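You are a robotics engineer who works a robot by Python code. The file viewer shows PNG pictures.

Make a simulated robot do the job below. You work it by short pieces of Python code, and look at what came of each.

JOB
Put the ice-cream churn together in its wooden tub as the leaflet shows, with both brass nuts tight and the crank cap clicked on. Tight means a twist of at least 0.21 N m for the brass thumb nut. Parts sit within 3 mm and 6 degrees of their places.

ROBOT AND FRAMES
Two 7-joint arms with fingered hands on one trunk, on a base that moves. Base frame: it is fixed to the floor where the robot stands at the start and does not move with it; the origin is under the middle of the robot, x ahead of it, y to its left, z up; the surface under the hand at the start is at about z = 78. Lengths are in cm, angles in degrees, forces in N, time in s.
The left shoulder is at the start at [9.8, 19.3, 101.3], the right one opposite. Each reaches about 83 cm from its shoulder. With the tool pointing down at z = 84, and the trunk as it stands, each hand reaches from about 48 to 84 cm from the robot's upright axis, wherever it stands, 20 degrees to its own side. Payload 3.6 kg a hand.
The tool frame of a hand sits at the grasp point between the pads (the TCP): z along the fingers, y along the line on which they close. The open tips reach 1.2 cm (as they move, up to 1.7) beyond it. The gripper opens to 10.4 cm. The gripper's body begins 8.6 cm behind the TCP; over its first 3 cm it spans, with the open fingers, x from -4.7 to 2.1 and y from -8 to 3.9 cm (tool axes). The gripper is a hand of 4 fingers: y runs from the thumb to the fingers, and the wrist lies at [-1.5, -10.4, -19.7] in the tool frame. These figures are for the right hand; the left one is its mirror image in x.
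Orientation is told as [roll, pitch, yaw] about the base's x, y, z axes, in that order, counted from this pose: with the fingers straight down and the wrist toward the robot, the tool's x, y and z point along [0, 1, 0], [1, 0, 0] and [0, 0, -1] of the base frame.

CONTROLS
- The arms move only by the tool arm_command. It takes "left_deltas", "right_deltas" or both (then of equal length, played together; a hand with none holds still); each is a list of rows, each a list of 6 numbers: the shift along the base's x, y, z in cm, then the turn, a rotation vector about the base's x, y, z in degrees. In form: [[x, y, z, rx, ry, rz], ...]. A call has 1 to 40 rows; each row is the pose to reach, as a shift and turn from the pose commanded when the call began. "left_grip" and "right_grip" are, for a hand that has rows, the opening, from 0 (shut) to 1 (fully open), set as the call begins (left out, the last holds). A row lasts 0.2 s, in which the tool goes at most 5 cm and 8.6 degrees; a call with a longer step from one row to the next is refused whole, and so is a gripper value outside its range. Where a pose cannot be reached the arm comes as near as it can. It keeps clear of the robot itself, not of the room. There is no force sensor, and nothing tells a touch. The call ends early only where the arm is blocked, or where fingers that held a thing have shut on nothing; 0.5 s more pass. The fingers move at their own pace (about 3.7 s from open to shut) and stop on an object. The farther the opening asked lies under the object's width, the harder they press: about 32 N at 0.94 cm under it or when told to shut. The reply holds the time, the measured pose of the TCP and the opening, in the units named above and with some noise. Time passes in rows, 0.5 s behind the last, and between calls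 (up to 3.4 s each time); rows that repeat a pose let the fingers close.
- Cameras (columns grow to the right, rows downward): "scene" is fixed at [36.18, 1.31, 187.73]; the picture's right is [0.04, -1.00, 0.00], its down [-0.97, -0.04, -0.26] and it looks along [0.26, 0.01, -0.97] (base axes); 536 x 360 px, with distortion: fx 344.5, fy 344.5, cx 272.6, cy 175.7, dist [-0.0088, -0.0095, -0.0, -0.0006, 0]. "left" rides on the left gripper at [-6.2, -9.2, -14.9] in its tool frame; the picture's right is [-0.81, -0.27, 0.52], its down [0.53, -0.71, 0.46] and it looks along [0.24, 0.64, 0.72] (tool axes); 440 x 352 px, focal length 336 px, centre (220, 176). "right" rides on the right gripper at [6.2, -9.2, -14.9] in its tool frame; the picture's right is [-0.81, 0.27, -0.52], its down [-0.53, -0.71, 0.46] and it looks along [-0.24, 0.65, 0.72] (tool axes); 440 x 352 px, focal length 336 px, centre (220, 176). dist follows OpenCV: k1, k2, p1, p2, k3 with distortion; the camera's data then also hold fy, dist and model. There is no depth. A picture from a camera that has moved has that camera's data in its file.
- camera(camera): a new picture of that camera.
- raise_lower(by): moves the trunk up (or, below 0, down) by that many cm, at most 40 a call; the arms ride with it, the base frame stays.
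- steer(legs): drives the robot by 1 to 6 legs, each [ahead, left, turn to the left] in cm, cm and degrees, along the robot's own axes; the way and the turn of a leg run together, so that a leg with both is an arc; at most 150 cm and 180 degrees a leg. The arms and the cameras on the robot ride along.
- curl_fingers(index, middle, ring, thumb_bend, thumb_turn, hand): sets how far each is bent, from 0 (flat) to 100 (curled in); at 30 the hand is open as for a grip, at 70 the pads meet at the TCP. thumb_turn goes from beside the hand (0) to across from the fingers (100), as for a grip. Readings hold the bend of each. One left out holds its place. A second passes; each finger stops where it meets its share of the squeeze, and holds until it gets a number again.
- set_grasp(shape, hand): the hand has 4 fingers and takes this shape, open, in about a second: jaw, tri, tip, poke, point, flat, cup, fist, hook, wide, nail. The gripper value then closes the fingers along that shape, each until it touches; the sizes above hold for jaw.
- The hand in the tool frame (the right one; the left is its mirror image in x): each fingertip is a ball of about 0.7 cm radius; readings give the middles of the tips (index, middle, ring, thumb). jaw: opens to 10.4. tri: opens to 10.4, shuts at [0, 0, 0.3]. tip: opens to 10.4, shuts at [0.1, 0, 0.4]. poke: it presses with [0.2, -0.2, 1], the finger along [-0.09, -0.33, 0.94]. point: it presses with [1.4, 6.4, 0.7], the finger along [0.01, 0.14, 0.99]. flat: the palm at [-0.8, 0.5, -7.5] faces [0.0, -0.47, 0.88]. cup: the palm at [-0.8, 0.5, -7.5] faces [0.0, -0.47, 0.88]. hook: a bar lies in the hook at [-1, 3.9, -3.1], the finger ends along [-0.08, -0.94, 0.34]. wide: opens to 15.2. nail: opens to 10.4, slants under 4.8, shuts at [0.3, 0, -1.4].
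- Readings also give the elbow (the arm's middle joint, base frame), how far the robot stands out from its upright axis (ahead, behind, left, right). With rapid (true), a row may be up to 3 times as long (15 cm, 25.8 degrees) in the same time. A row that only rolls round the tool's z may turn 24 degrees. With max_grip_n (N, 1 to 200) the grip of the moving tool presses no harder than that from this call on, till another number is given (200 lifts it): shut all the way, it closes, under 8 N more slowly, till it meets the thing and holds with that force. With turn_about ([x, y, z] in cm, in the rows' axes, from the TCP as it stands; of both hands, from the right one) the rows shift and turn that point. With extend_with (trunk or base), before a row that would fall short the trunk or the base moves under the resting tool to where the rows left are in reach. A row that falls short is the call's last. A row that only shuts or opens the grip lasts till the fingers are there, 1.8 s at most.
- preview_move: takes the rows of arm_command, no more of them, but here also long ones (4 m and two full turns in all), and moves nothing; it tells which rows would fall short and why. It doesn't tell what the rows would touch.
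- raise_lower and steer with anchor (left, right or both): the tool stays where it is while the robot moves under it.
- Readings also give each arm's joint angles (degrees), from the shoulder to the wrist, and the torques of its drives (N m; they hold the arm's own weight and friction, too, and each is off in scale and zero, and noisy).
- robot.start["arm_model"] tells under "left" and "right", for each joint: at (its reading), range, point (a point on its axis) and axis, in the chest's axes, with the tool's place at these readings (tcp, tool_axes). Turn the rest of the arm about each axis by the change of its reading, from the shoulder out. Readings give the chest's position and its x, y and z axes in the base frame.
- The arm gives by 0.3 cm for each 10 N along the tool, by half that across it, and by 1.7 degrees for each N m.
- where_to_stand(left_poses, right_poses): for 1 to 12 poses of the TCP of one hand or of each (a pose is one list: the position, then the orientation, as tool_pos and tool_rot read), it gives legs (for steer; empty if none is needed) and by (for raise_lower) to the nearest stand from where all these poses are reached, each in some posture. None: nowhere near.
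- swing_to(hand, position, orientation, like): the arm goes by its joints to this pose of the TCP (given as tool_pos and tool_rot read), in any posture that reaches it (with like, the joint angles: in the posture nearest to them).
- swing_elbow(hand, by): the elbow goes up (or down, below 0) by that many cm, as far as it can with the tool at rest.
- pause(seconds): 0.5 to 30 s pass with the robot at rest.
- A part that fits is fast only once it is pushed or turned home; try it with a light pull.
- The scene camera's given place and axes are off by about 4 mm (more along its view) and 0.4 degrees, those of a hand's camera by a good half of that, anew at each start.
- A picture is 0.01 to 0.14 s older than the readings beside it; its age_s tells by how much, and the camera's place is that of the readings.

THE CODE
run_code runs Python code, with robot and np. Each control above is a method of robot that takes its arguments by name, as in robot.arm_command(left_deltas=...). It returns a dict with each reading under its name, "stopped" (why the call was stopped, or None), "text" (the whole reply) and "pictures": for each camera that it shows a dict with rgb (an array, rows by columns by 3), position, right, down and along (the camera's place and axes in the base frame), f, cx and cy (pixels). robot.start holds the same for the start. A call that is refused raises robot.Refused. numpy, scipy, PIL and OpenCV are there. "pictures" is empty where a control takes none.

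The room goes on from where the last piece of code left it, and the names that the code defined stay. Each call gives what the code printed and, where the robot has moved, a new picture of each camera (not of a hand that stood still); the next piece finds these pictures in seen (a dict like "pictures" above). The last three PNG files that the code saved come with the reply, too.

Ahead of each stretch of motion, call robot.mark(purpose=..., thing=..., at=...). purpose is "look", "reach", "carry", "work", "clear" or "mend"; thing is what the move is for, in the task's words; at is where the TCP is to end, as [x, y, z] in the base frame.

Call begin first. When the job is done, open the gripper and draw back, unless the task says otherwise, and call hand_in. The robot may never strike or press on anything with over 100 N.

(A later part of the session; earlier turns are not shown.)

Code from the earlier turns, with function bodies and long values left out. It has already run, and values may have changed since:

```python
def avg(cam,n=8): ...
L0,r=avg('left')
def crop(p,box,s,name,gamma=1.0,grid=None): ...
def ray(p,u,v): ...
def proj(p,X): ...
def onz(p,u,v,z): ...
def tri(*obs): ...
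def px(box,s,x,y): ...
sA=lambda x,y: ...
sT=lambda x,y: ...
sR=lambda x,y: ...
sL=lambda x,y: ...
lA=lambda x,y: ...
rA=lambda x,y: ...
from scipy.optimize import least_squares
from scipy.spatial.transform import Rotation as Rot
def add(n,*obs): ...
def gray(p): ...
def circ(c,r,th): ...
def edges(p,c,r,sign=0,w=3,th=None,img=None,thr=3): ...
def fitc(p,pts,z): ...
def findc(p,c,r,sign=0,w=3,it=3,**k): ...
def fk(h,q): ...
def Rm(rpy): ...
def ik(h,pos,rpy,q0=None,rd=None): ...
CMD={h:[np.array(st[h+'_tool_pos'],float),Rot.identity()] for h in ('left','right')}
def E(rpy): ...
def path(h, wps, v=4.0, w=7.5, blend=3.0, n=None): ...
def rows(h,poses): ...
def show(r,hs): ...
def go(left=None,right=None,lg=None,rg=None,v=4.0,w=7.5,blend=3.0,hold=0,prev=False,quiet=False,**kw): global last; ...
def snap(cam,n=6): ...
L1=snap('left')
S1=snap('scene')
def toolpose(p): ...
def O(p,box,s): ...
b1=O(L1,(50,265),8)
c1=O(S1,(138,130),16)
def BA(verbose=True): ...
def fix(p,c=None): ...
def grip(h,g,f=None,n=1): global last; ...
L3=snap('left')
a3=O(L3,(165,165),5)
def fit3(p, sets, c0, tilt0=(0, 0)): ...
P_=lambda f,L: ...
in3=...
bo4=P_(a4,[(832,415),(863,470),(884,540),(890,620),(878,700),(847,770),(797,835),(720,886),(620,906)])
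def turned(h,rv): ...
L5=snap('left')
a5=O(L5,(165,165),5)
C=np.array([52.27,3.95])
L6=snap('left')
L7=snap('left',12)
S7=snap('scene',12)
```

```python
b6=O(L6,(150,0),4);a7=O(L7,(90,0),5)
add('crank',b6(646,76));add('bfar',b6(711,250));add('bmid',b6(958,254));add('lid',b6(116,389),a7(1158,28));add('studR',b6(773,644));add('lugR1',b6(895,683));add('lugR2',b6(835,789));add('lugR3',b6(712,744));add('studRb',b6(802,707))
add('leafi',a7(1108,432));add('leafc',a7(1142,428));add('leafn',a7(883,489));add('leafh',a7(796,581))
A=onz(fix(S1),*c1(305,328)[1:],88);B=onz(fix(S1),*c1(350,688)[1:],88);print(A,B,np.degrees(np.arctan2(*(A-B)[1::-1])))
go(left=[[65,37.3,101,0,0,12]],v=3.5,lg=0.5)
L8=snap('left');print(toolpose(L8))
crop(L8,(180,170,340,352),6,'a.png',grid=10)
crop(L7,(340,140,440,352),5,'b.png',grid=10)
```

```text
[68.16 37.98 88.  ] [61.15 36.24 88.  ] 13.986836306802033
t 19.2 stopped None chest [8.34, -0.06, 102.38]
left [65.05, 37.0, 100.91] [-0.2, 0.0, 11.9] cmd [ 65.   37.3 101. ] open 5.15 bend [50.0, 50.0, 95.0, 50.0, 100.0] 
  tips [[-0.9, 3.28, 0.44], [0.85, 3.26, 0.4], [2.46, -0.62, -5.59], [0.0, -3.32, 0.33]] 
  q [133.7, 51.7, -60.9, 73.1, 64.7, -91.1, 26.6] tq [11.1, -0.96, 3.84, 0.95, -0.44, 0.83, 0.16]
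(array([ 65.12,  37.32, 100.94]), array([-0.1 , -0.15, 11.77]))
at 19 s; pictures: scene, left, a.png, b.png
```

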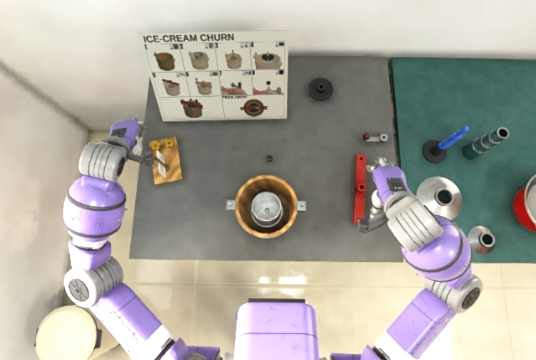

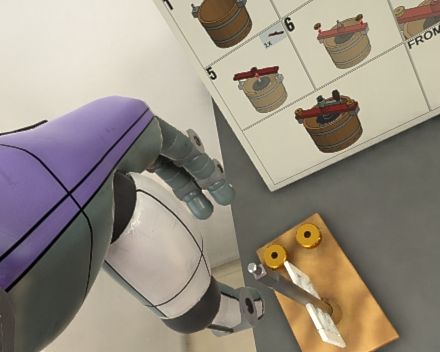

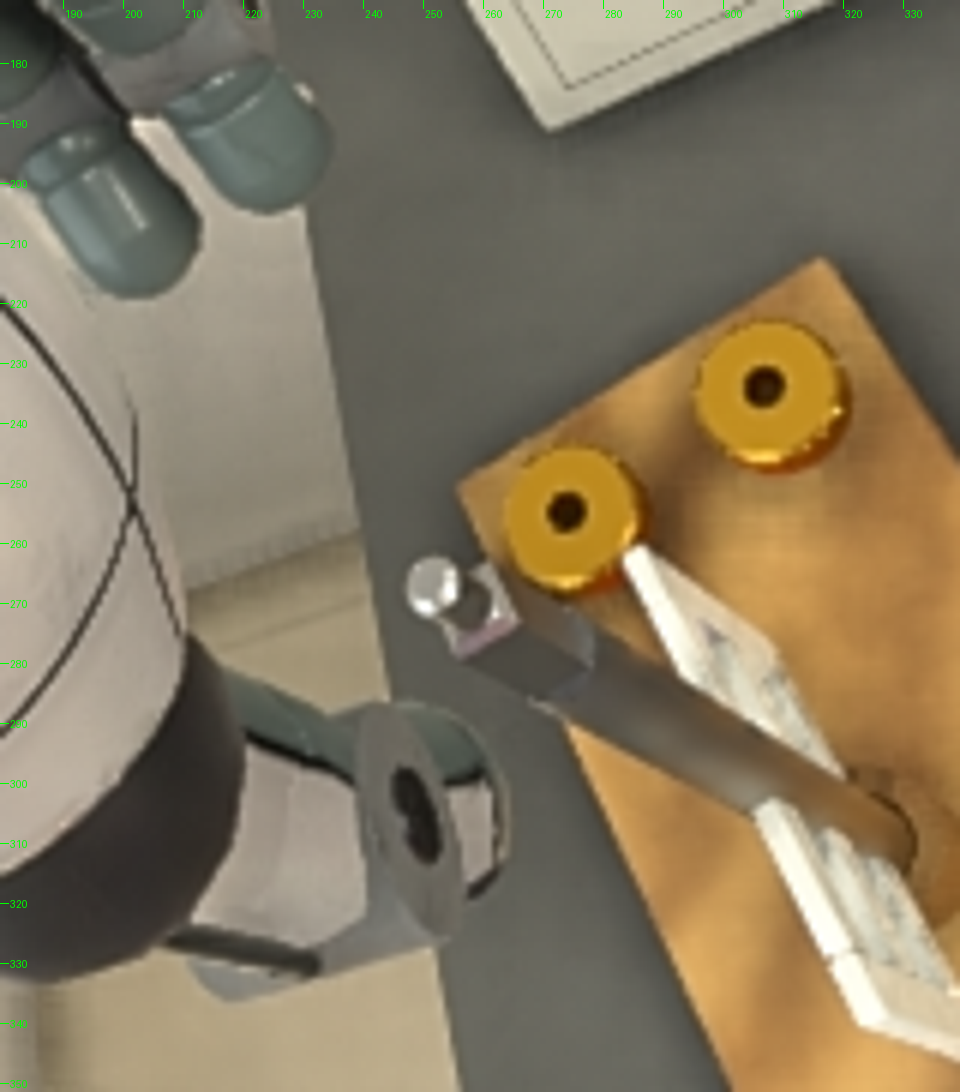

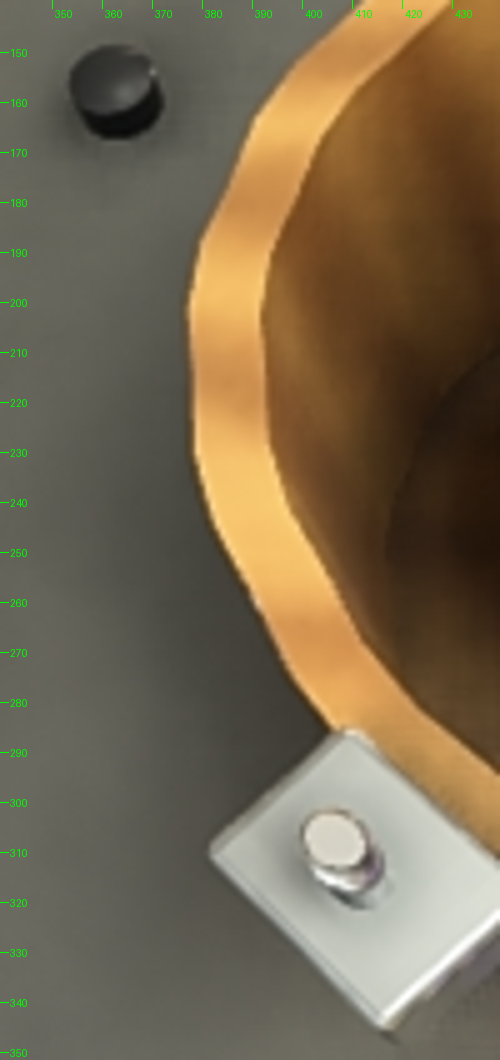

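```python
a8=O(L8,(180,170),6);b7=O(L7,(340,140),5)
add('nutR',a8(765,386));add('nutL',a8(566,511));add('bc1',a8(823,256));add('bc3',a8(455,487),c1(176,192));add('dtop',a8(433,586),c1(148,338))
add('studL',b7(334,838));add('lug1',b7(208,852));add('lug2',b7(386,1030));add('cap',b7(113,79))
add('blade1',a8(632,549),c1(305,326))
BA(['nutR','nutL','bc1','bc3','dtop','studL','studR','studLb','studRb','blade1','lid','crank','cap','bmid','bfar','bnear'])
q=fix(L8)
for z in (95.5,96,96.5):
    sq=np.array([onz(q,*a8(*k)[1:],z) for k in [(491,562),(521,627),(460,658)]]);print(z,sq.round(2).tolist(),(sq[0]+sq[2])/2,np.linalg.norm(sq[0]-sq[1]),np.linalg.norm(sq[2]-sq[1]),np.degrees(np.arctan2(*(sq[0]-sq[1])[1::-1])),np.degrees(np.arctan2(*(sq[2]-sq[1])[1::-1])))
for z in (93.5,94,94.5): print(z,onz(q,*a8(592,672)[1:],z))
for z in (86,87,88):
    A=onz(q,*a8(632,549)[1:],z);B=onz(q,*a8(843,957)[1:],z);print(z,(A+B)/2,np.linalg.norm(A-B),np.degrees(np.arctan2(*(A-B)[1::-1])))
crop(L8,(240,205,405,352),7,'a.png',grid=10)
```

```text
nutR [73.45 37.38 80.13] [0.32 0.21 0.53] [0.1, 0.1, 0.1]
bc1 [76.55 35.96 78.3 ] [0.34 0.2  0.54] [0.1, 0.5, 0.2]
studL [51.83 14.08 93.84] [0.14 0.13 0.24] [0.2, 0.5, 0.4, 0.5]
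cap [69.81  4.03 79.21] [0.23 0.17 0.33] [0.1, 0.5, 0.4, 0.2]
lid [ 95.97 -12.55  80.32] [0.38 0.23 0.37] [0.1, 0.2, 0.1, 0.1]
crank [ 78.57 -33.54  79.9 ] [0.33 0.3  0.39] [0.1, 0.2, 0.2, 0.1]
bfar [ 71.05 -26.07  79.07] [0.27 0.26 0.38] [0.0, 0.1, 0.1, 0.1]
bmid [ 61.   -25.54  81.14] [0.22 0.24 0.35] [0.2, 0.3, 0.1, 0.1]
nutL [72.24 41.73 80.27] [0.25 0.18 0.36] [0.2, 0.0, 0.3]
studLb [51.81 14.11 91.38] [0.16 0.15 0.26] [0.4, 0.4]
bnear [ 50.97 -24.79  79.32] [0.2  0.28 0.41] [0.3, 0.4]
studR [52.48 -6.09 93.71] [0.16 0.16 0.27] [0.2, 0.3, 0.1, 0.2]
studRb [52.49 -6.07 91.21] [0.18 0.18 0.3 ] [0.2, 0.1, 0.3]
bc3 [73.3  43.88 80.54] [0.72 0.7  1.66] [0.1, 0.1]
dtop [64.64 37.17 97.73] [0.65 0.75 1.7 ] [0.0, 0.0]
blade1 [68.18 38.17 87.89] [0.65 0.58 1.68] [0.1, 0.1]
{'scene': array([ 0.1 ,  0.24,  0.37, -0.59, -0.16, -0.16]), 'left': array([ 0.04, -0.31, -0.15,  0.2 , -0.09,  0.02]), 'right': array([-0.05, -0.03,  0.33, -0.05,  0.  ,  0.05])} 25.97595856767038
95.5 [[65.59, 37.39, 95.5], [64.78, 37.18, 95.5], [64.64, 37.96, 95.5]] [65.12 37.68 95.5 ] 0.8387890816040819 0.7944360627564343 14.660230517458116 100.08222498742985
96 [[65.39, 37.19, 96.0], [64.6, 36.99, 96.0], [64.46, 37.75, 96.0]] [64.93 37.47 96.  ] 0.8184583494201523 0.7751803676319013 14.660230517458459 100.08222498742978
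96.5 [[65.19, 36.99, 96.5], [64.42, 36.79, 96.5], [64.29, 37.53, 96.5]] [64.74 37.26 96.5 ] 0.7981276172362087 0.7559246725073708 14.660230517459075 100.08222498743079
93.5 [64.75 37.19 93.5 ]
94 [64.59 37.01 94.  ]
94.5 [64.42 36.83 94.5 ]
86 [65.72 37.95 86.  ] 6.602431104473787 14.62245232225696
87 [65.44 37.66 87.  ] 6.383289454459315 14.622452322256967
88 [65.16 37.37 88.  ] 6.164147804444841 14.622452322256912
at 19 s; pictures: a.png
```

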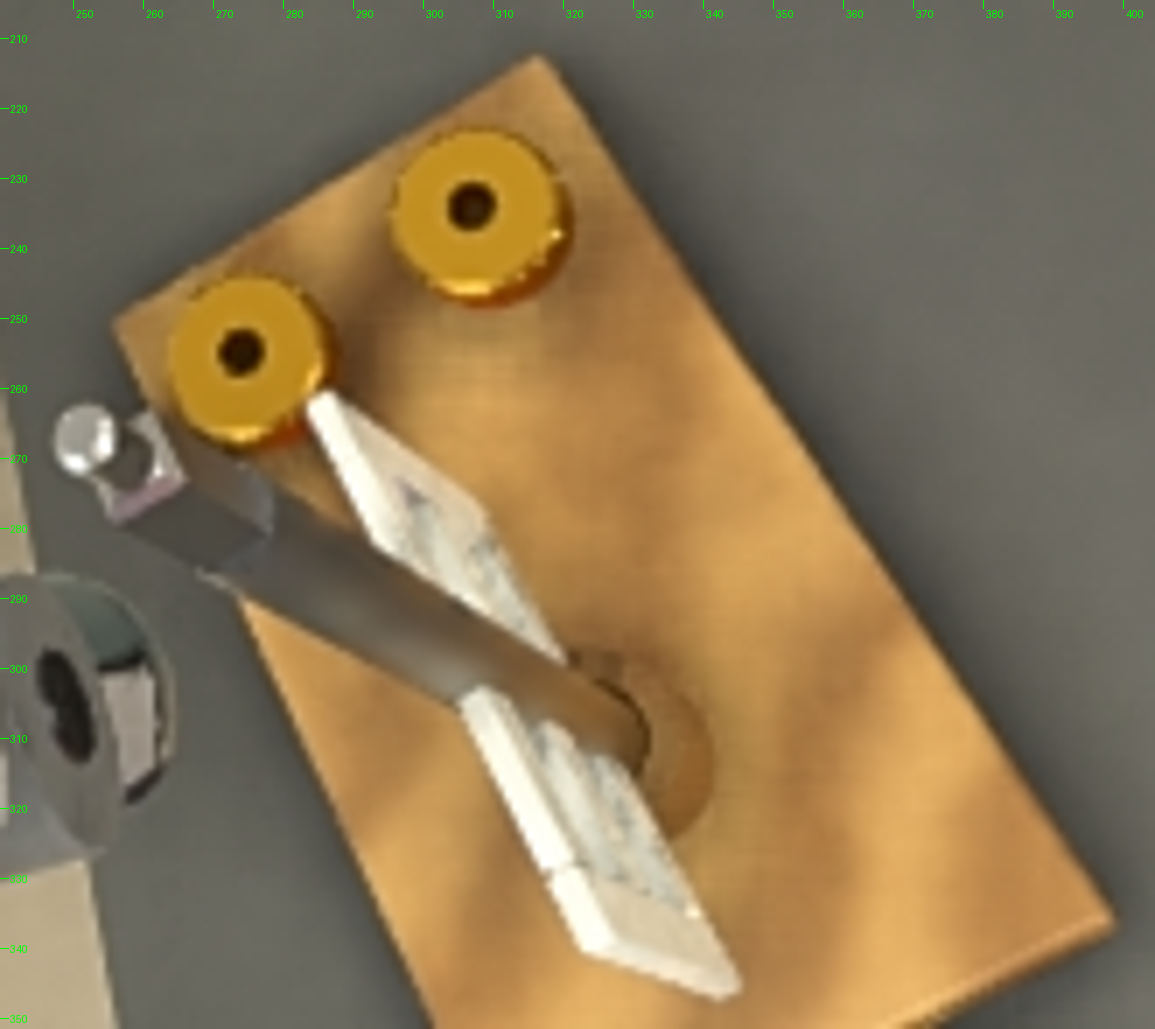

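```python
a8b=O(L8,(240,205),7)
print(tri((fix(L1),*b1(508,505)[1:]),(fix(L8),*a8b(606,722)[1:])))
robot.mark(purpose='reach',thing='dasher',at=[64.92,37.42,92.7])
go(left=[[64.92,37.42,92.7,0,0,14]],v=2.5,lg=0.33)
grip('left',0,14)
L9=snap('left');print(toolpose(L9))
crop(L9,(160,170,360,352),6,'a.png',grid=10)
for pos,yaw in (([64.9,37.4,106.5],10),([56,14,107],-50),([52.3,4,107],-70),([52.3,4,107],-88),([52.3,4,100],-88),([52.3,4,93],-88)): print(pos,yaw,ik('left',pos,[0,0,yaw]))
```

```text
(array([65.19, 37.4 , 80.7 ]), [0.01, 0.01])
t 20.6 stopped None chest [8.18, -0.04, 102.57]
left [65.01, 37.36, 92.68] [-0.1, 0.0, 14.1] cmd [64.92 37.42 92.7 ] open 3.39 bend [57.0, 57.0, 95.0, 57.0, 100.0] 
  tips [[-1.0, 2.42, 0.41], [0.94, 2.38, 0.38], [2.46, -0.62, -5.59], [0.02, -2.46, 0.28]] 
  q [123.0, 57.4, -62.8, 82.7, 62.5, -82.8, 34.5] tq [10.93, 0.29, 4.87, 0.79, -0.39, 0.75, 0.14]
t 22.5 stopped None chest [8.18, -0.05, 102.57]
left [65.02, 37.35, 92.66] [-0.1, 0.0, 14.0] cmd [64.92 37.42 92.7 ] open 0.41 bend [71.0, 69.0, 98.0, 66.0, 100.0] 
  tips [[-0.75, 0.32, 0.33], [0.93, 0.78, 0.37], [2.47, -0.72, -5.96], [-0.15, -1.07, 0.22]] 
  q [123.0, 57.4, -62.8, 82.7, 62.5, -82.8, 34.4] tq [10.96, 0.89, 5.1, 1.1, -0.46, 0.84, 0.16]
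(array([65.09, 37.36, 92.51]), array([-0.05, -0.17, 14.01]))
[64.9, 37.4, 106.5] 10 (array([141.,  47., -61.,  64.,  65., -95.,  20.]), 0.0, array([ 32.,  40., 108.]))
[56, 14, 107] -50 (array([135.,  39., -51.,  85.,  94., -97.,   0.]), 0.0, array([ 35.,  37., 107.]))
[52.3, 4, 107] -70 (array([134.,  27., -50.,  86.,  99., -97.,  -5.]), 0.0, array([ 38.,  31., 107.]))
[52.3, 4, 107] -88 (array([ 133.,   22.,  -46.,   77.,  104., -103.,  -24.]), 0.0, array([ 39.,  29., 106.]))
[52.3, 4, 100] -88 (array([124.,  27., -49.,  87., 102., -96., -24.]), 0.0, array([ 39.,  32., 102.]))
[52.3, 4, 93] -88 (array([116.,  31., -52.,  94.,  99., -89., -26.]), 0.0, array([37., 33., 98.]))
at 23 s; pictures: scene, left, a.png
```

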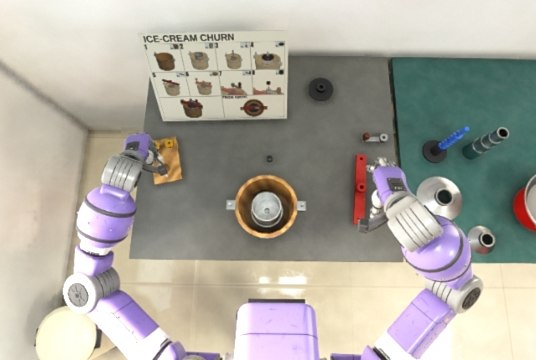

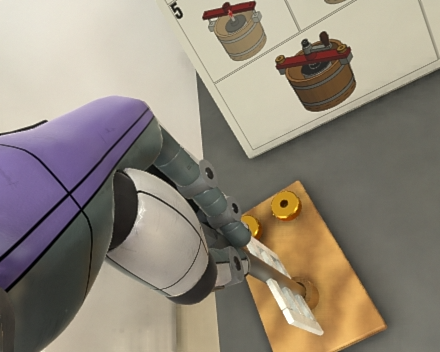

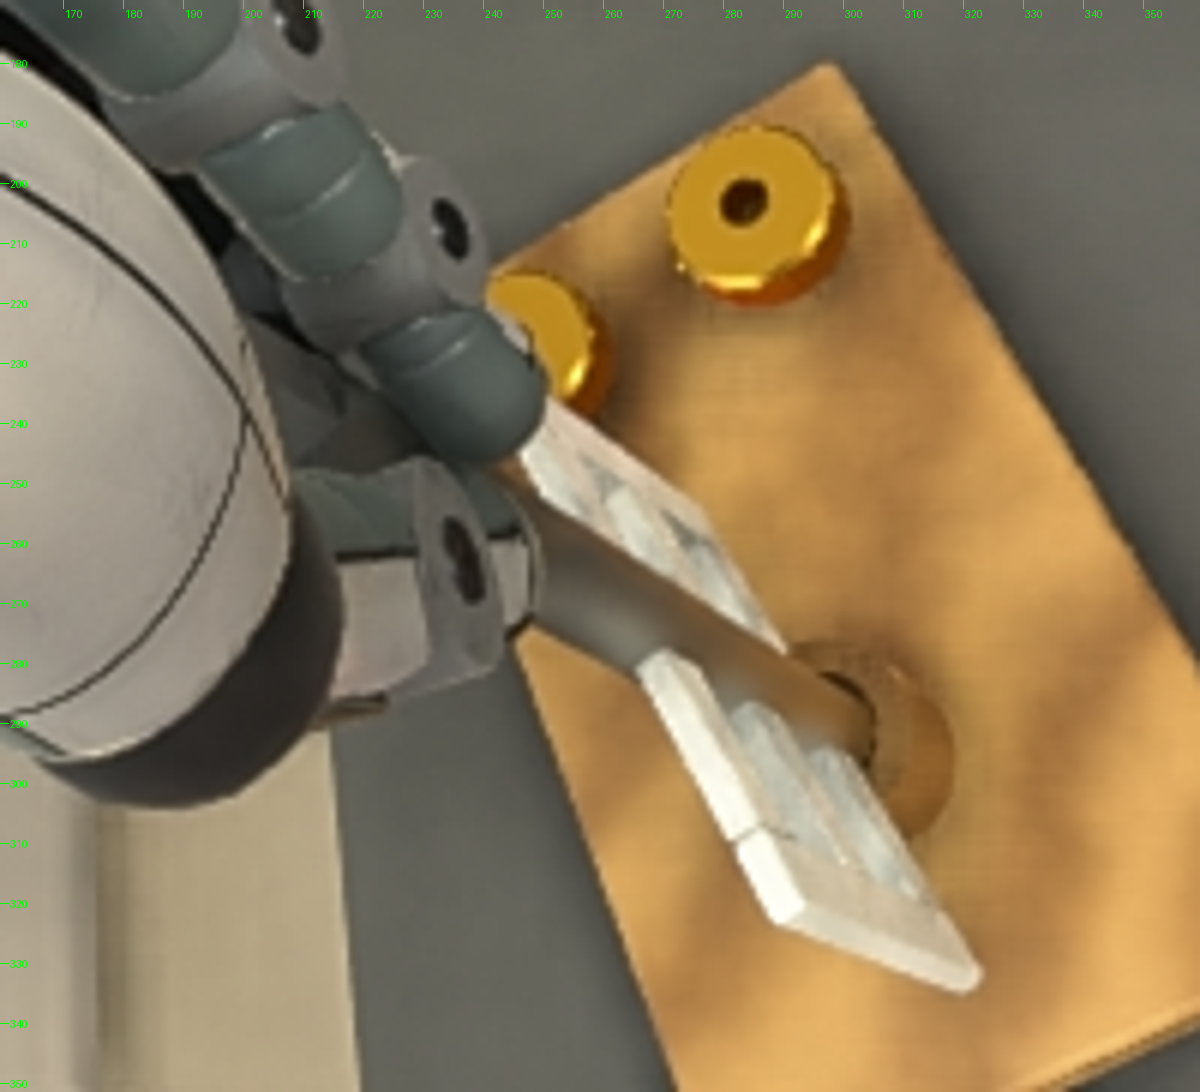

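```python
def t2b(pos,rpy,x): return np.array(pos)+np.atleast_2d(x)@Rm(rpy).T
print(proj(fix(L8),t2b([65.05,37.2,100.95],[-.1,0,11.9],[[-0.9,3.28,0.44],[0.85,3.26,0.4]])),a8(270,150)[1:],a8(133,230)[1:])
a9=O(L9,(160,170),6);add('nutR',a9(744,202));add('bc1',a9(832,61))
robot.mark(purpose='carry',thing='dasher',at=[52.3,4,93.2])
go(left=[[64.95,37.42,97.5]],v=1.3)
L10=snap('left');print(toolpose(L10))
crop(L10,(160,170,360,352),6,'a.png',grid=10)
```

```text
[[224.21 194.95]
 [201.3  209.45]] (224.5, 194.5) (201.66666666666666, 207.83333333333334)
t 24.0 stopped None chest [8.18, -0.05, 102.57]
left [65.1, 37.3, 97.48] [-0.1, 0.0, 14.1] cmd [64.95 37.42 97.5 ] open 0.28 bend [71.0, 69.0, 100.0, 67.0, 100.0] 
  tips [[-0.71, 0.03, 0.25], [0.98, 0.83, 0.4], [2.61, -0.36, -6.61], [-0.11, -0.86, 0.13]] 
  q [128.5, 54.2, -60.9, 77.9, 62.9, -88.3, 31.0] tq [11.48, -0.97, 4.37, 1.36, -0.49, 0.96, 0.17]
(array([65.15, 37.53, 97.34]), array([ 0.06, -0.18, 14.  ]))
at 24 s; pictures: scene, left, a.png
```

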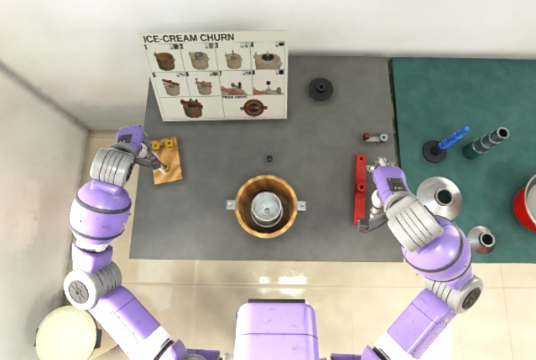

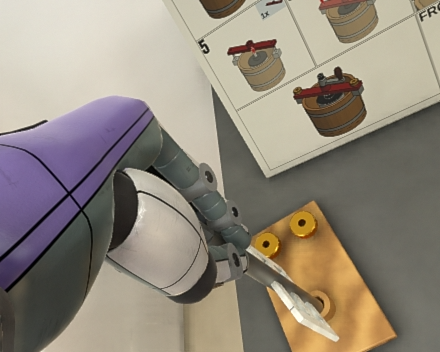

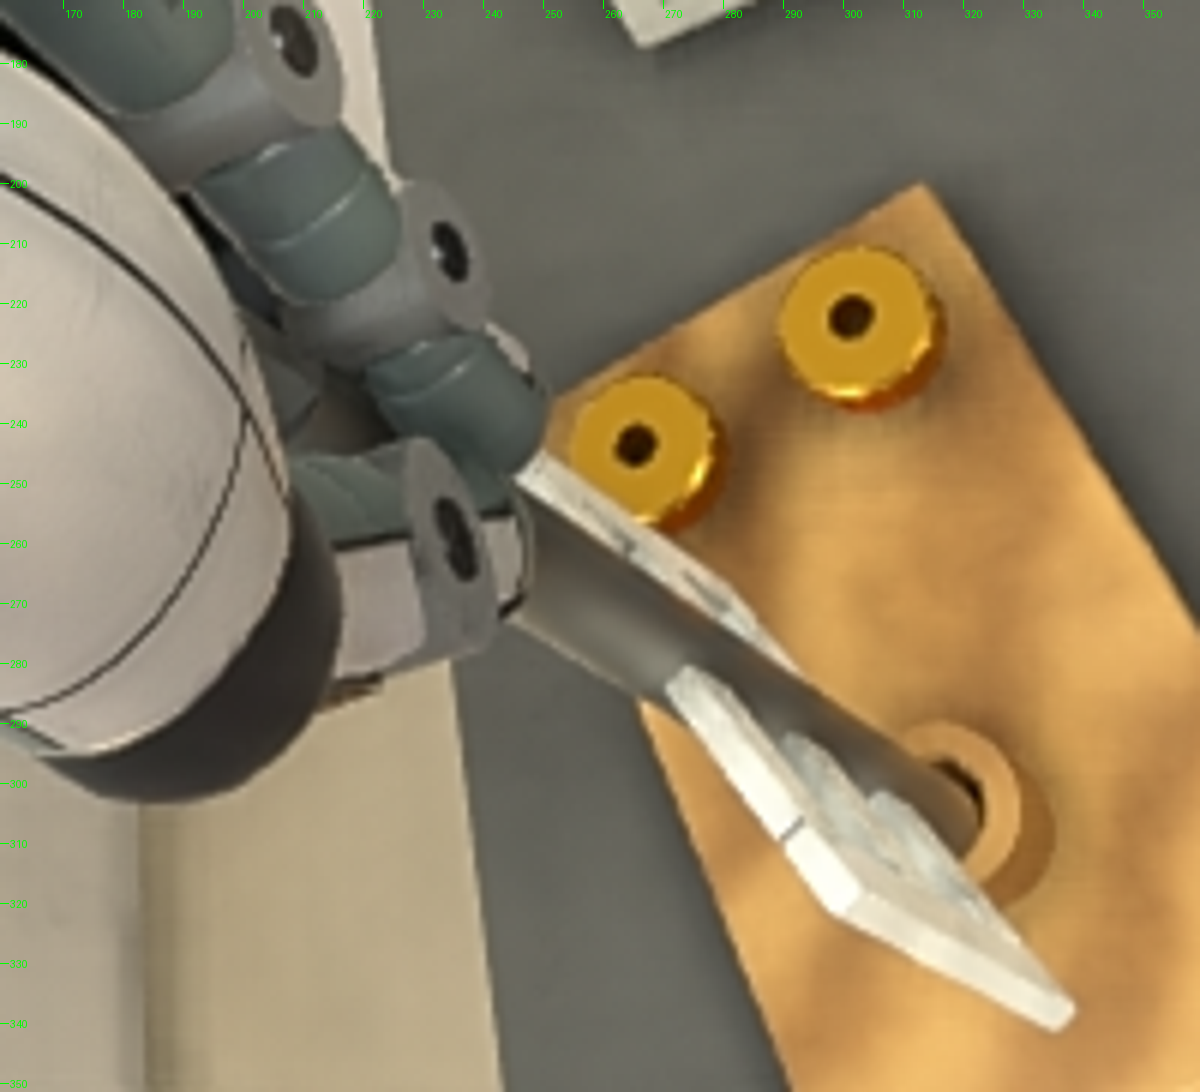

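```python
S10=snap('scene');crop(S10,(125,125,190,190),15,'a.png',grid=10)
a10=O(L10,(160,170),6);add('nutR',a10(851,317));add('bc1',a10(923,180));add('nutL',a10(635,445))
BA(['nutR','nutL','bc1'])
def onplane(p,u,v,X0,n):
    o,d=ray(fix(p),u,v);return o+d*((np.array(X0)-o)@n)/(d@n)
th=np.radians(14.6);e1=np.array([np.cos(th),np.sin(th),0]);e2=np.array([-np.sin(th),np.cos(th),0]);X0=np.array([65.15,37.45,0])
for nm,k8,k9,off in [('top outer R',(615,941),(805,911),-.2),('top outer L',(588,958),(776,927),.2),('bot outer R',(744,986),(983,974),-.2),('bot outer L',(724,1001),(964,994),.2),('junction R',(486,686),(670,649),-.2),('junction L',(459,706),(637,672),.2),('seam',(559,873),(748,833),0),('far bot',(487,513),(700,510),-.2)]:
    A=onplane(*a8b(*k8),X0+off*e2,e2)-X0;B=onplane(*a9(*k9),X0+off*e2,e2)-X0
    print(nm,np.array([A@e1,A[2],B@e1,B[2]]),tri((fix(L8),*a8b(*k8)[1:]),(fix(L9),*a9(*k9)[1:])))
print('L1 bot',tri((fix(L8),*a8b(744,986)[1:]),(fix(L1),*b1(672,577)[1:])),tri((fix(L8),*a8b(724,1001)[1:]),(fix(L1),*b1(667,611)[1:])))
print('L1 top',tri((fix(L8),*a8b(615,941)[1:]),(fix(L1),*b1(280,515)[1:])),tri((fix(L8),*a8b(588,958)[1:]),(fix(L1),*b1(265,552)[1:])))
```

```text
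nutR [73.44 37.34 80.15] [0.3  0.19 0.51] [0.1, 0.1, 0.1, 0.1, 0.1]
bc1 [76.54 35.88 78.35] [0.32 0.18 0.51] [0.0, 0.6, 0.0, 0.3, 0.1]
nutL [72.22 41.68 80.28] [0.23 0.16 0.36] [0.2, 0.1, 0.2, 0.2]
{'scene': array([ 0.08,  0.22,  0.4 , -0.59, -0.14, -0.16]), 'left': array([ 0.04, -0.32, -0.14,  0.22, -0.08,  0.01]), 'right': array([-0.04, -0.03,  0.34, -0.05,  0.01,  0.05])} 27.079606427009264
top outer R [-3.86 87.66 -3.47 86.11] (array([62.07, 37.07, 84.31]), [0.13, 0.13])
top outer L [-3.84 87.45 -3.44 85.97] (array([61.96, 37.46, 84.25]), [0.14, 0.14])
bot outer R [-3.8  81.8  -3.33 79.67] (array([62.29, 37.27, 76.77]), [0.16, 0.16])
bot outer L [-3.76 81.35 -3.38 79.39] (array([62.24, 37.84, 75.83]), [0.14, 0.14])
junction R [-0.84 87.45 -0.69 86.95] (array([64.66, 37.29, 86.47]), [0.04, 0.04])
junction L [-0.88 87.45 -0.8  87.11] (array([64.46, 37.64, 86.66]), [0.02, 0.02])
seam [-3.02 87.69 -2.56 86.25] (array([62.8 , 37.29, 85.13]), [0.15, 0.15])
far bot [ 3.08 81.55  2.38 83.13] (array([67.39, 37.56, 83.7 ]), [0.14, 0.14])
L1 bot (array([61.6 , 36.47, 81.16]), [0.03, 0.03]) (array([61.48, 36.8 , 81.09]), [0.05, 0.05])
L1 top (array([61.55, 36.47, 87.02]), [0.03, 0.03]) (array([61.44, 36.81, 87.05]), [0.03, 0.03])
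at 24 s; pictures: a.png
```

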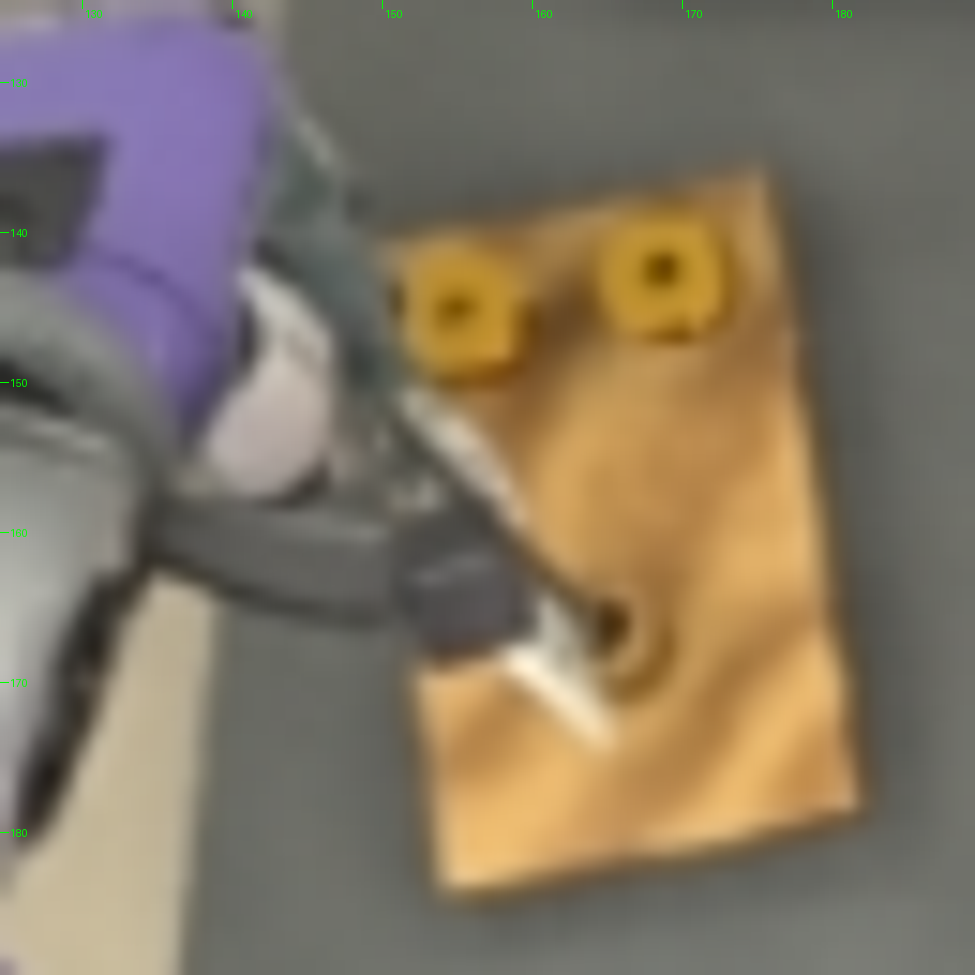

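```python
X0=np.array([65.0,37.54,78.8])
DM={}
for nm,k8,off in [('tR',(615,941),-.18),('tL',(588,958),.18),('bR',(744,986),-.18),('bL',(724,1001),.18),('jR',(486,686),-.18),('jL',(459,706),.18),('seam',(559,873),0),('fb',(487,513),-.18),('ftR',(331,389),-.18),('ftL',(304,402),.18)]:
    z=81.1 if nm in('bR','bL','fb') else 87.03
    A=onz(fix(L8),*a8b(*k8)[1:],z)-X0; DM[nm]=np.array([A@e1,A@e2,A[2]]);print(nm,DM[nm])
def linedist(o,d,p,a):
    n=np.cross(d,a);n/=np.linalg.norm(n);return (p-o)@n
def dfit(p,pts,sil,G,yaw0,h0=13.6):
    q=fix(p)
    def res(x):
        R=(Rot.from_rotvec([x[3],x[4],0],degrees=True)*E([0,0,x[5]])).as_matrix();out=[]
        for nm,(u,v) in pts.items(): out+=list((proj(q,x[:3]+R@DM[nm])[0]-[u,v])/.6)
        for u,v in sil: out.append((abs(linedist(*ray(q,u,v),x[:3],R[:,2]))-x[6])/.03)
        out+=list((x[:3]+R[:,2]*h0-G)/[.15,.15,.3]);out.append((x[6]-.6)/.05)
        return np.array(out)
    s=least_squares(res,list(np.array(G)-[0,0,h0])+[0,0,yaw0,.6],loss='soft_l1')
    print('foot',s.x[:3],'tilt,yaw',s.x[3:],'sd',np.sqrt(np.diag(np.linalg.inv(s.jac.T@s.jac))),'\nres',s.fun.round(1))
    return s.x
D=lambda f,d:{k:f(*v)[1:] for k,v in d.items()}
G=t2b([65.05,37.42,92.6],[0,0,14],[.35,-.15,.3])[0]
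x9=dfit(L9,D(a9,dict(tR=(805,911),tL=(776,927),bR=(983,974),bL=(964,994),jR=(670,649),jL=(637,672),seam=(748,833),fb=(700,510))),P_(a9,[(560,511),(780,651),(535,626),(630,677)]),G,14)
G=t2b([65.1,37.42,97.4],[0,0,14],[.45,-.02,.27])[0]
pts10=D(a10,dict(tR=(865,892),tL=(840,916),bR=(1077,1010),bL=(1058,1034),jR=(692,665),jL=(664,690),seam=(791,828),fb=(733,593)));sil10=P_(a10,[(550,509),(800,671),(520,626),(630,692)])
x10=dfit(L10,pts10,sil10,G,20)
```

```text
tR [-3.61 -0.2   8.23]
tL [-3.63  0.17  8.23]
bR [-3.55 -0.2   2.3 ]
bL [-3.6   0.12  2.3 ]
jR [-0.59 -0.24  8.23]
jL [-0.63  0.17  8.23]
seam [-2.74  0.02  8.23]
fb [ 3.36 -0.25  2.3 ]
ftR [ 3.6  -0.24  8.23]
ftL [3.64 0.16 8.23]
foot [65.01 37.48 78.89] tilt,yaw [-0.04 -0.2  21.05  0.58] sd [0.05 0.06 0.18 0.36 0.29 0.52 0.02] 
res [ 0.5 -1.1  0.7  0.6 -0.1 -0.2 -0.4 -0.7 -1.1 -0.7  0.4 -0.2 -0.6  1.7  1.8  0.5  0.   0.1 -0.2 -0.2  0.9 -1.5  0.6 -0.5]
foot [64.   36.78 83.79] tilt,yaw [-3.68  5.22 30.57  0.59] sd [0.05 0.05 0.15 0.3  0.27 0.4  0.02] 
res [-0.5 -0.7 -0.6  0.5 -0.  -0.4  0.4 -0.7 -0.4 -0.9  0.7  0.3  0.7  1.8  0.4 -0.1 -0.8  3.  -0.1 -0.4  1.8 -1.3  0.6 -0.2]
at 24 s; pictures: none, as the robot has not moved
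```

```python
def inhand(h,pos,R): p,Rh=CMD[h];return Rh.inv().apply(np.array(pos)-p),Rh.inv()*R
def place(rel,pos,R): Rh=R*rel[1].inv();return list(np.array(pos)-Rh.apply(rel[0]))+list(Rh.as_euler('xyz',degrees=True))
RD=lambda x:Rot.from_rotvec([x[3],x[4],0],degrees=True)*E([0,0,x[5]])
rel=inhand('left',x10[:3],RD(x10))
W=[place(rel,[62,28,93],E([0,0,-5])),place(rel,[52.28,4.02,93],E([0,0,-72])),place(rel,[52.28,4.02,87.5],E([0,0,-75]))]
print(np.array(W));r=go(left=W,prev=True)
if 'every row is in reach' in r['text']:
    go(left=W,v=2.6,w=6,blend=2.5)
    L11=snap('left');S11=snap('scene');print(toolpose(L11))
    crop(L11,(200,170,400,352),6,'a.png',grid=10)
    crop(S11,(220,160,315,245),10,'c.png',grid=10)
```

```text
[[ 61.61  27.97 106.75   2.32  -5.95 -21.69]
 [ 52.1    4.37 106.75   2.32  -5.95 -88.69]
 [ 52.12   4.38 101.25   2.32  -5.95 -91.69]]
every row is in reach
left fingertips at the last pose, as now bent (base frame): [[51.5, 4.2, 100.9], [53.1, 3.5, 101.0], [54.5, 5.3, 107.9], [52.1, 5.2, 100.9]]
t 28.4 stopped None chest [8.19, -0.05, 102.57]
left [52.15, 4.25, 101.03] [2.1, -6.2, -91.6] cmd [ 52.12   4.38 101.25] open 0.02 bend [69.0, 70.0, 100.0, 69.0, 100.0] 
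  tips [[-1.01, 0.3, 0.39], [1.17, 0.63, 0.43], [2.53, -0.45, -6.61], [-0.4, -0.61, 0.07]] 
  q [124.2, 31.0, -49.4, 88.1, 108.0, -91.0, -29.4] tq [12.89, 0.54, 4.43, 0.41, 0.64, 1.07, 0.18]
(array([ 52.14,   4.1 , 100.98]), array([  2.2 ,  -6.32, -91.71]))
at 28 s; pictures: scene, left, a.png, c.png
```

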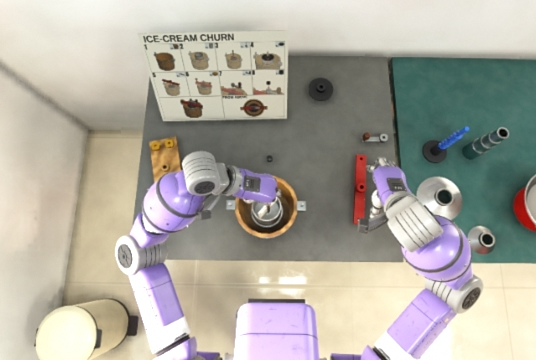

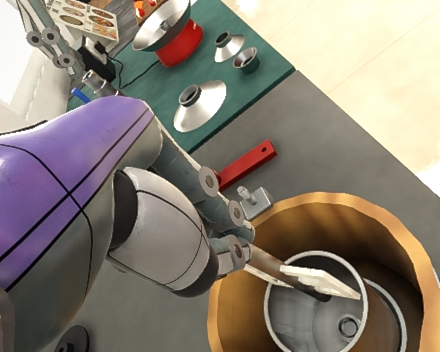

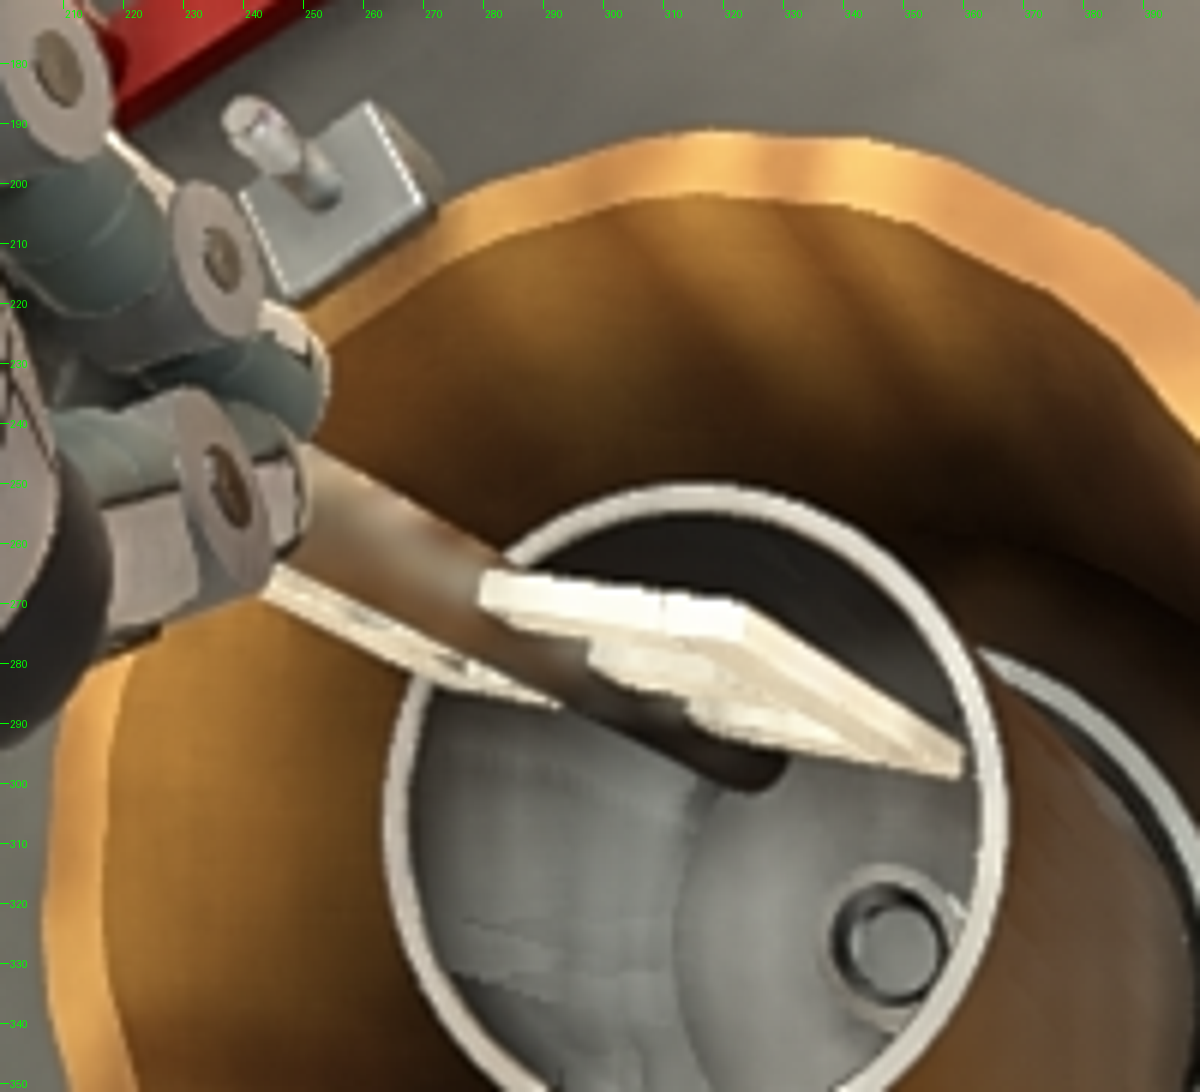

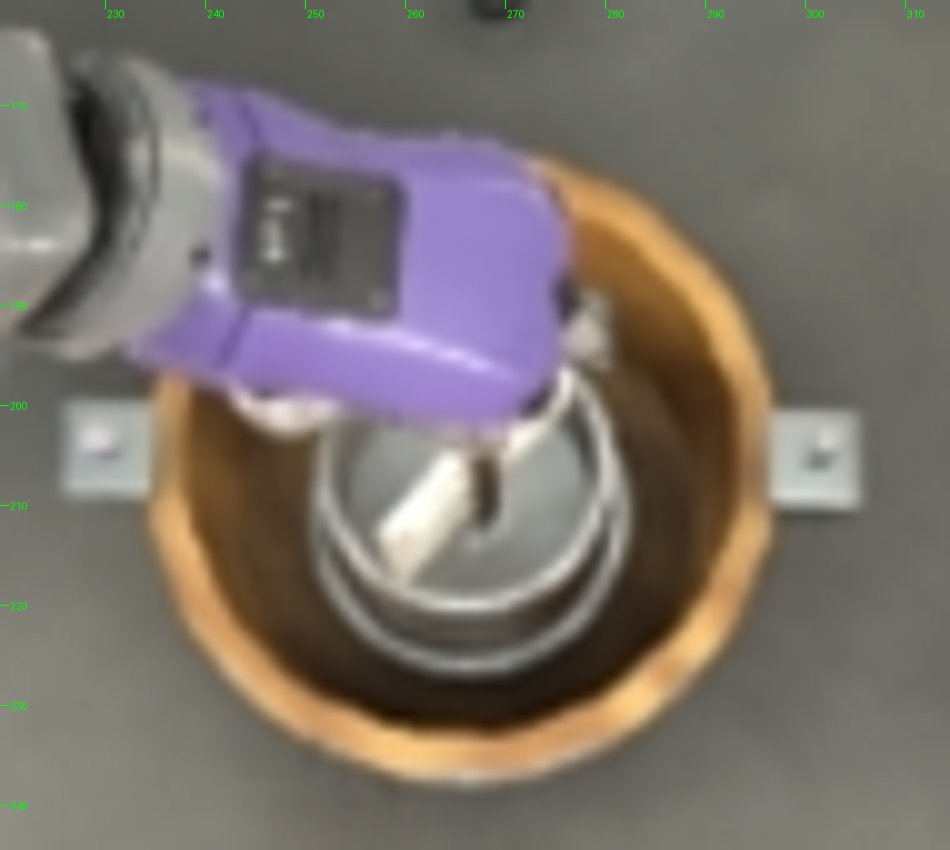

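```python
a11=O(L11,(200,170),6);c11=O(S11,(220,160),10)
add('studR',a11(246,120));add('lugR1',a11(370,100));add('lugR2',a11(427,207));add('lugR3',a11(290,305))
BA(['studR']);print(L11['own'])
DM.update({k:np.array(v) for k,v in dict(tR=(-3.6,-.2,8.23),tL=(-3.6,.2,8.23),bR=(-3.6,-.2,2.3),bL=(-3.6,.2,2.3),jR=(-.58,-.2,8.23),jL=(-.58,.2,8.23),fbL=(3.6,.2,2.3),fb=(3.6,-.2,2.3)).items()})
G=t2b([52.14,4.2,101.0],[2.2,-6.2,-91.6],[.39,0,.25])[0]
pts11=D(a11,dict(tR=(748,602),tL=(743,641),bR=(964,745),bL=(961,779),jR=(483,569),jL=(478,605),seam=(661,613),fbL=(430,688)));sil11=P_(a11,[(320,449),(500,553),(290,564),(580,712),(720,785)])
x11=dfit(L11,pts11,sil11,G,-40)
print(findc(L11,[52.3,4,88.8],4.2,-1,w=5)[:3],findc(L11,[52.3,4,80],.9,1)[:3],findc(L11,[52.3,4,79.3],.65,-1)[:3])
print('scene foot',onz(fix(S11),*c11(484,508)[1:],x11[2]),findc(S11,[52.3,4,88.8],4.3,-1,th=np.arange(70,300,5))[:3])
```

```text
studR [52.5  -6.02 93.68] [0.11 0.13 0.25] [0.2, 0.4, 0.2, 0.3, 0.6]
{'scene': array([ 0.03,  0.22,  0.46, -0.6 , -0.15, -0.18]), 'left': array([ 0.01, -0.26, -0.11,  0.22, -0.12,  0.02]), 'right': array([-0.09, -0.05,  0.35, -0.03, -0.03,  0.05])} 28.56527605952728
[-0.05 -0.02  0.    0.02 -0.06  0.  ]
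foot [51.25  3.4  87.58] tilt,yaw [ -1.43   3.71 -38.39   0.58] sd [0.04 0.07 0.18 0.34 0.28 0.37 0.02] 
res [ 0.2 -0.2 -0.1  0.3 -0.1 -0.4 -0.3 -0.1  0.3 -0.6 -0.4 -0.4  0.9 -0.2  1.8 -0.8  0.2  0.8 -0.3 -0.7 -0.3 -2.7 -2.8  1.3 -0.4]
(array([52.23,  3.84,  4.24]), 0.008, 46) (array([52.28,  3.83,  0.92]), 0.008, 60) (array([52.37,  3.69,  0.68]), 0.019, 60)
scene foot [51.21  3.5  87.58] (array([52.26,  4.05,  4.33]), 0.029, 44)
at 28 s; pictures: none, as the robot has not moved
```

```python
rel=inhand('left',x11[:3],RD(x11))
W=[place(rel,[52.27,3.87,87.2],E([0,0,-42])),place(rel,[52.27,3.87,81.2],E([0,0,-55]))]
print(np.array(W));r=go(left=W,prev=True)
if 'every row is in reach' in r['text']:
    go(left=W,v=1.5,w=3.5,blend=0)
    L12=snap('left');S12=snap('scene');print(toolpose(L12))
    crop(L12,(200,170,400,352),6,'a.png',grid=10)
    crop(S12,(240,180,295,235),18,'c.png',grid=10)
```

```text
[[  52.3     4.5   100.92    6.     -4.4   -95.64]
 [  52.44    4.48   94.92    6.     -4.4  -108.64]]
every row is in reach
left fingertips at the last pose, as now bent (base frame): [[51.5, 4.4, 94.4], [53.3, 3.5, 94.7], [54.5, 4.7, 101.7], [52.3, 5.1, 94.7]]
t 30.1 stopped None chest [8.18, -0.04, 102.57]
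left [52.46, 4.57, 94.79] [6.1, -4.5, -108.4] cmd [52.44  4.48 94.92] open 0.02 bend [69.0, 70.0, 100.0, 69.0, 100.0] 
  tips [[-1.01, 0.3, 0.39], [1.17, 0.63, 0.43], [2.53, -0.45, -6.61], [-0.4, -0.61, 0.07]] 
  q [116.9, 29.6, -49.7, 86.7, 108.4, -94.1, -49.6] tq [13.01, -0.24, 4.64, 1.06, 0.97, 0.67, 0.14]
(array([52.4 ,  4.44, 94.66]), array([   6.03,   -4.53, -108.5 ]))
at 30 s; pictures: scene, left, a.png, c.png
```

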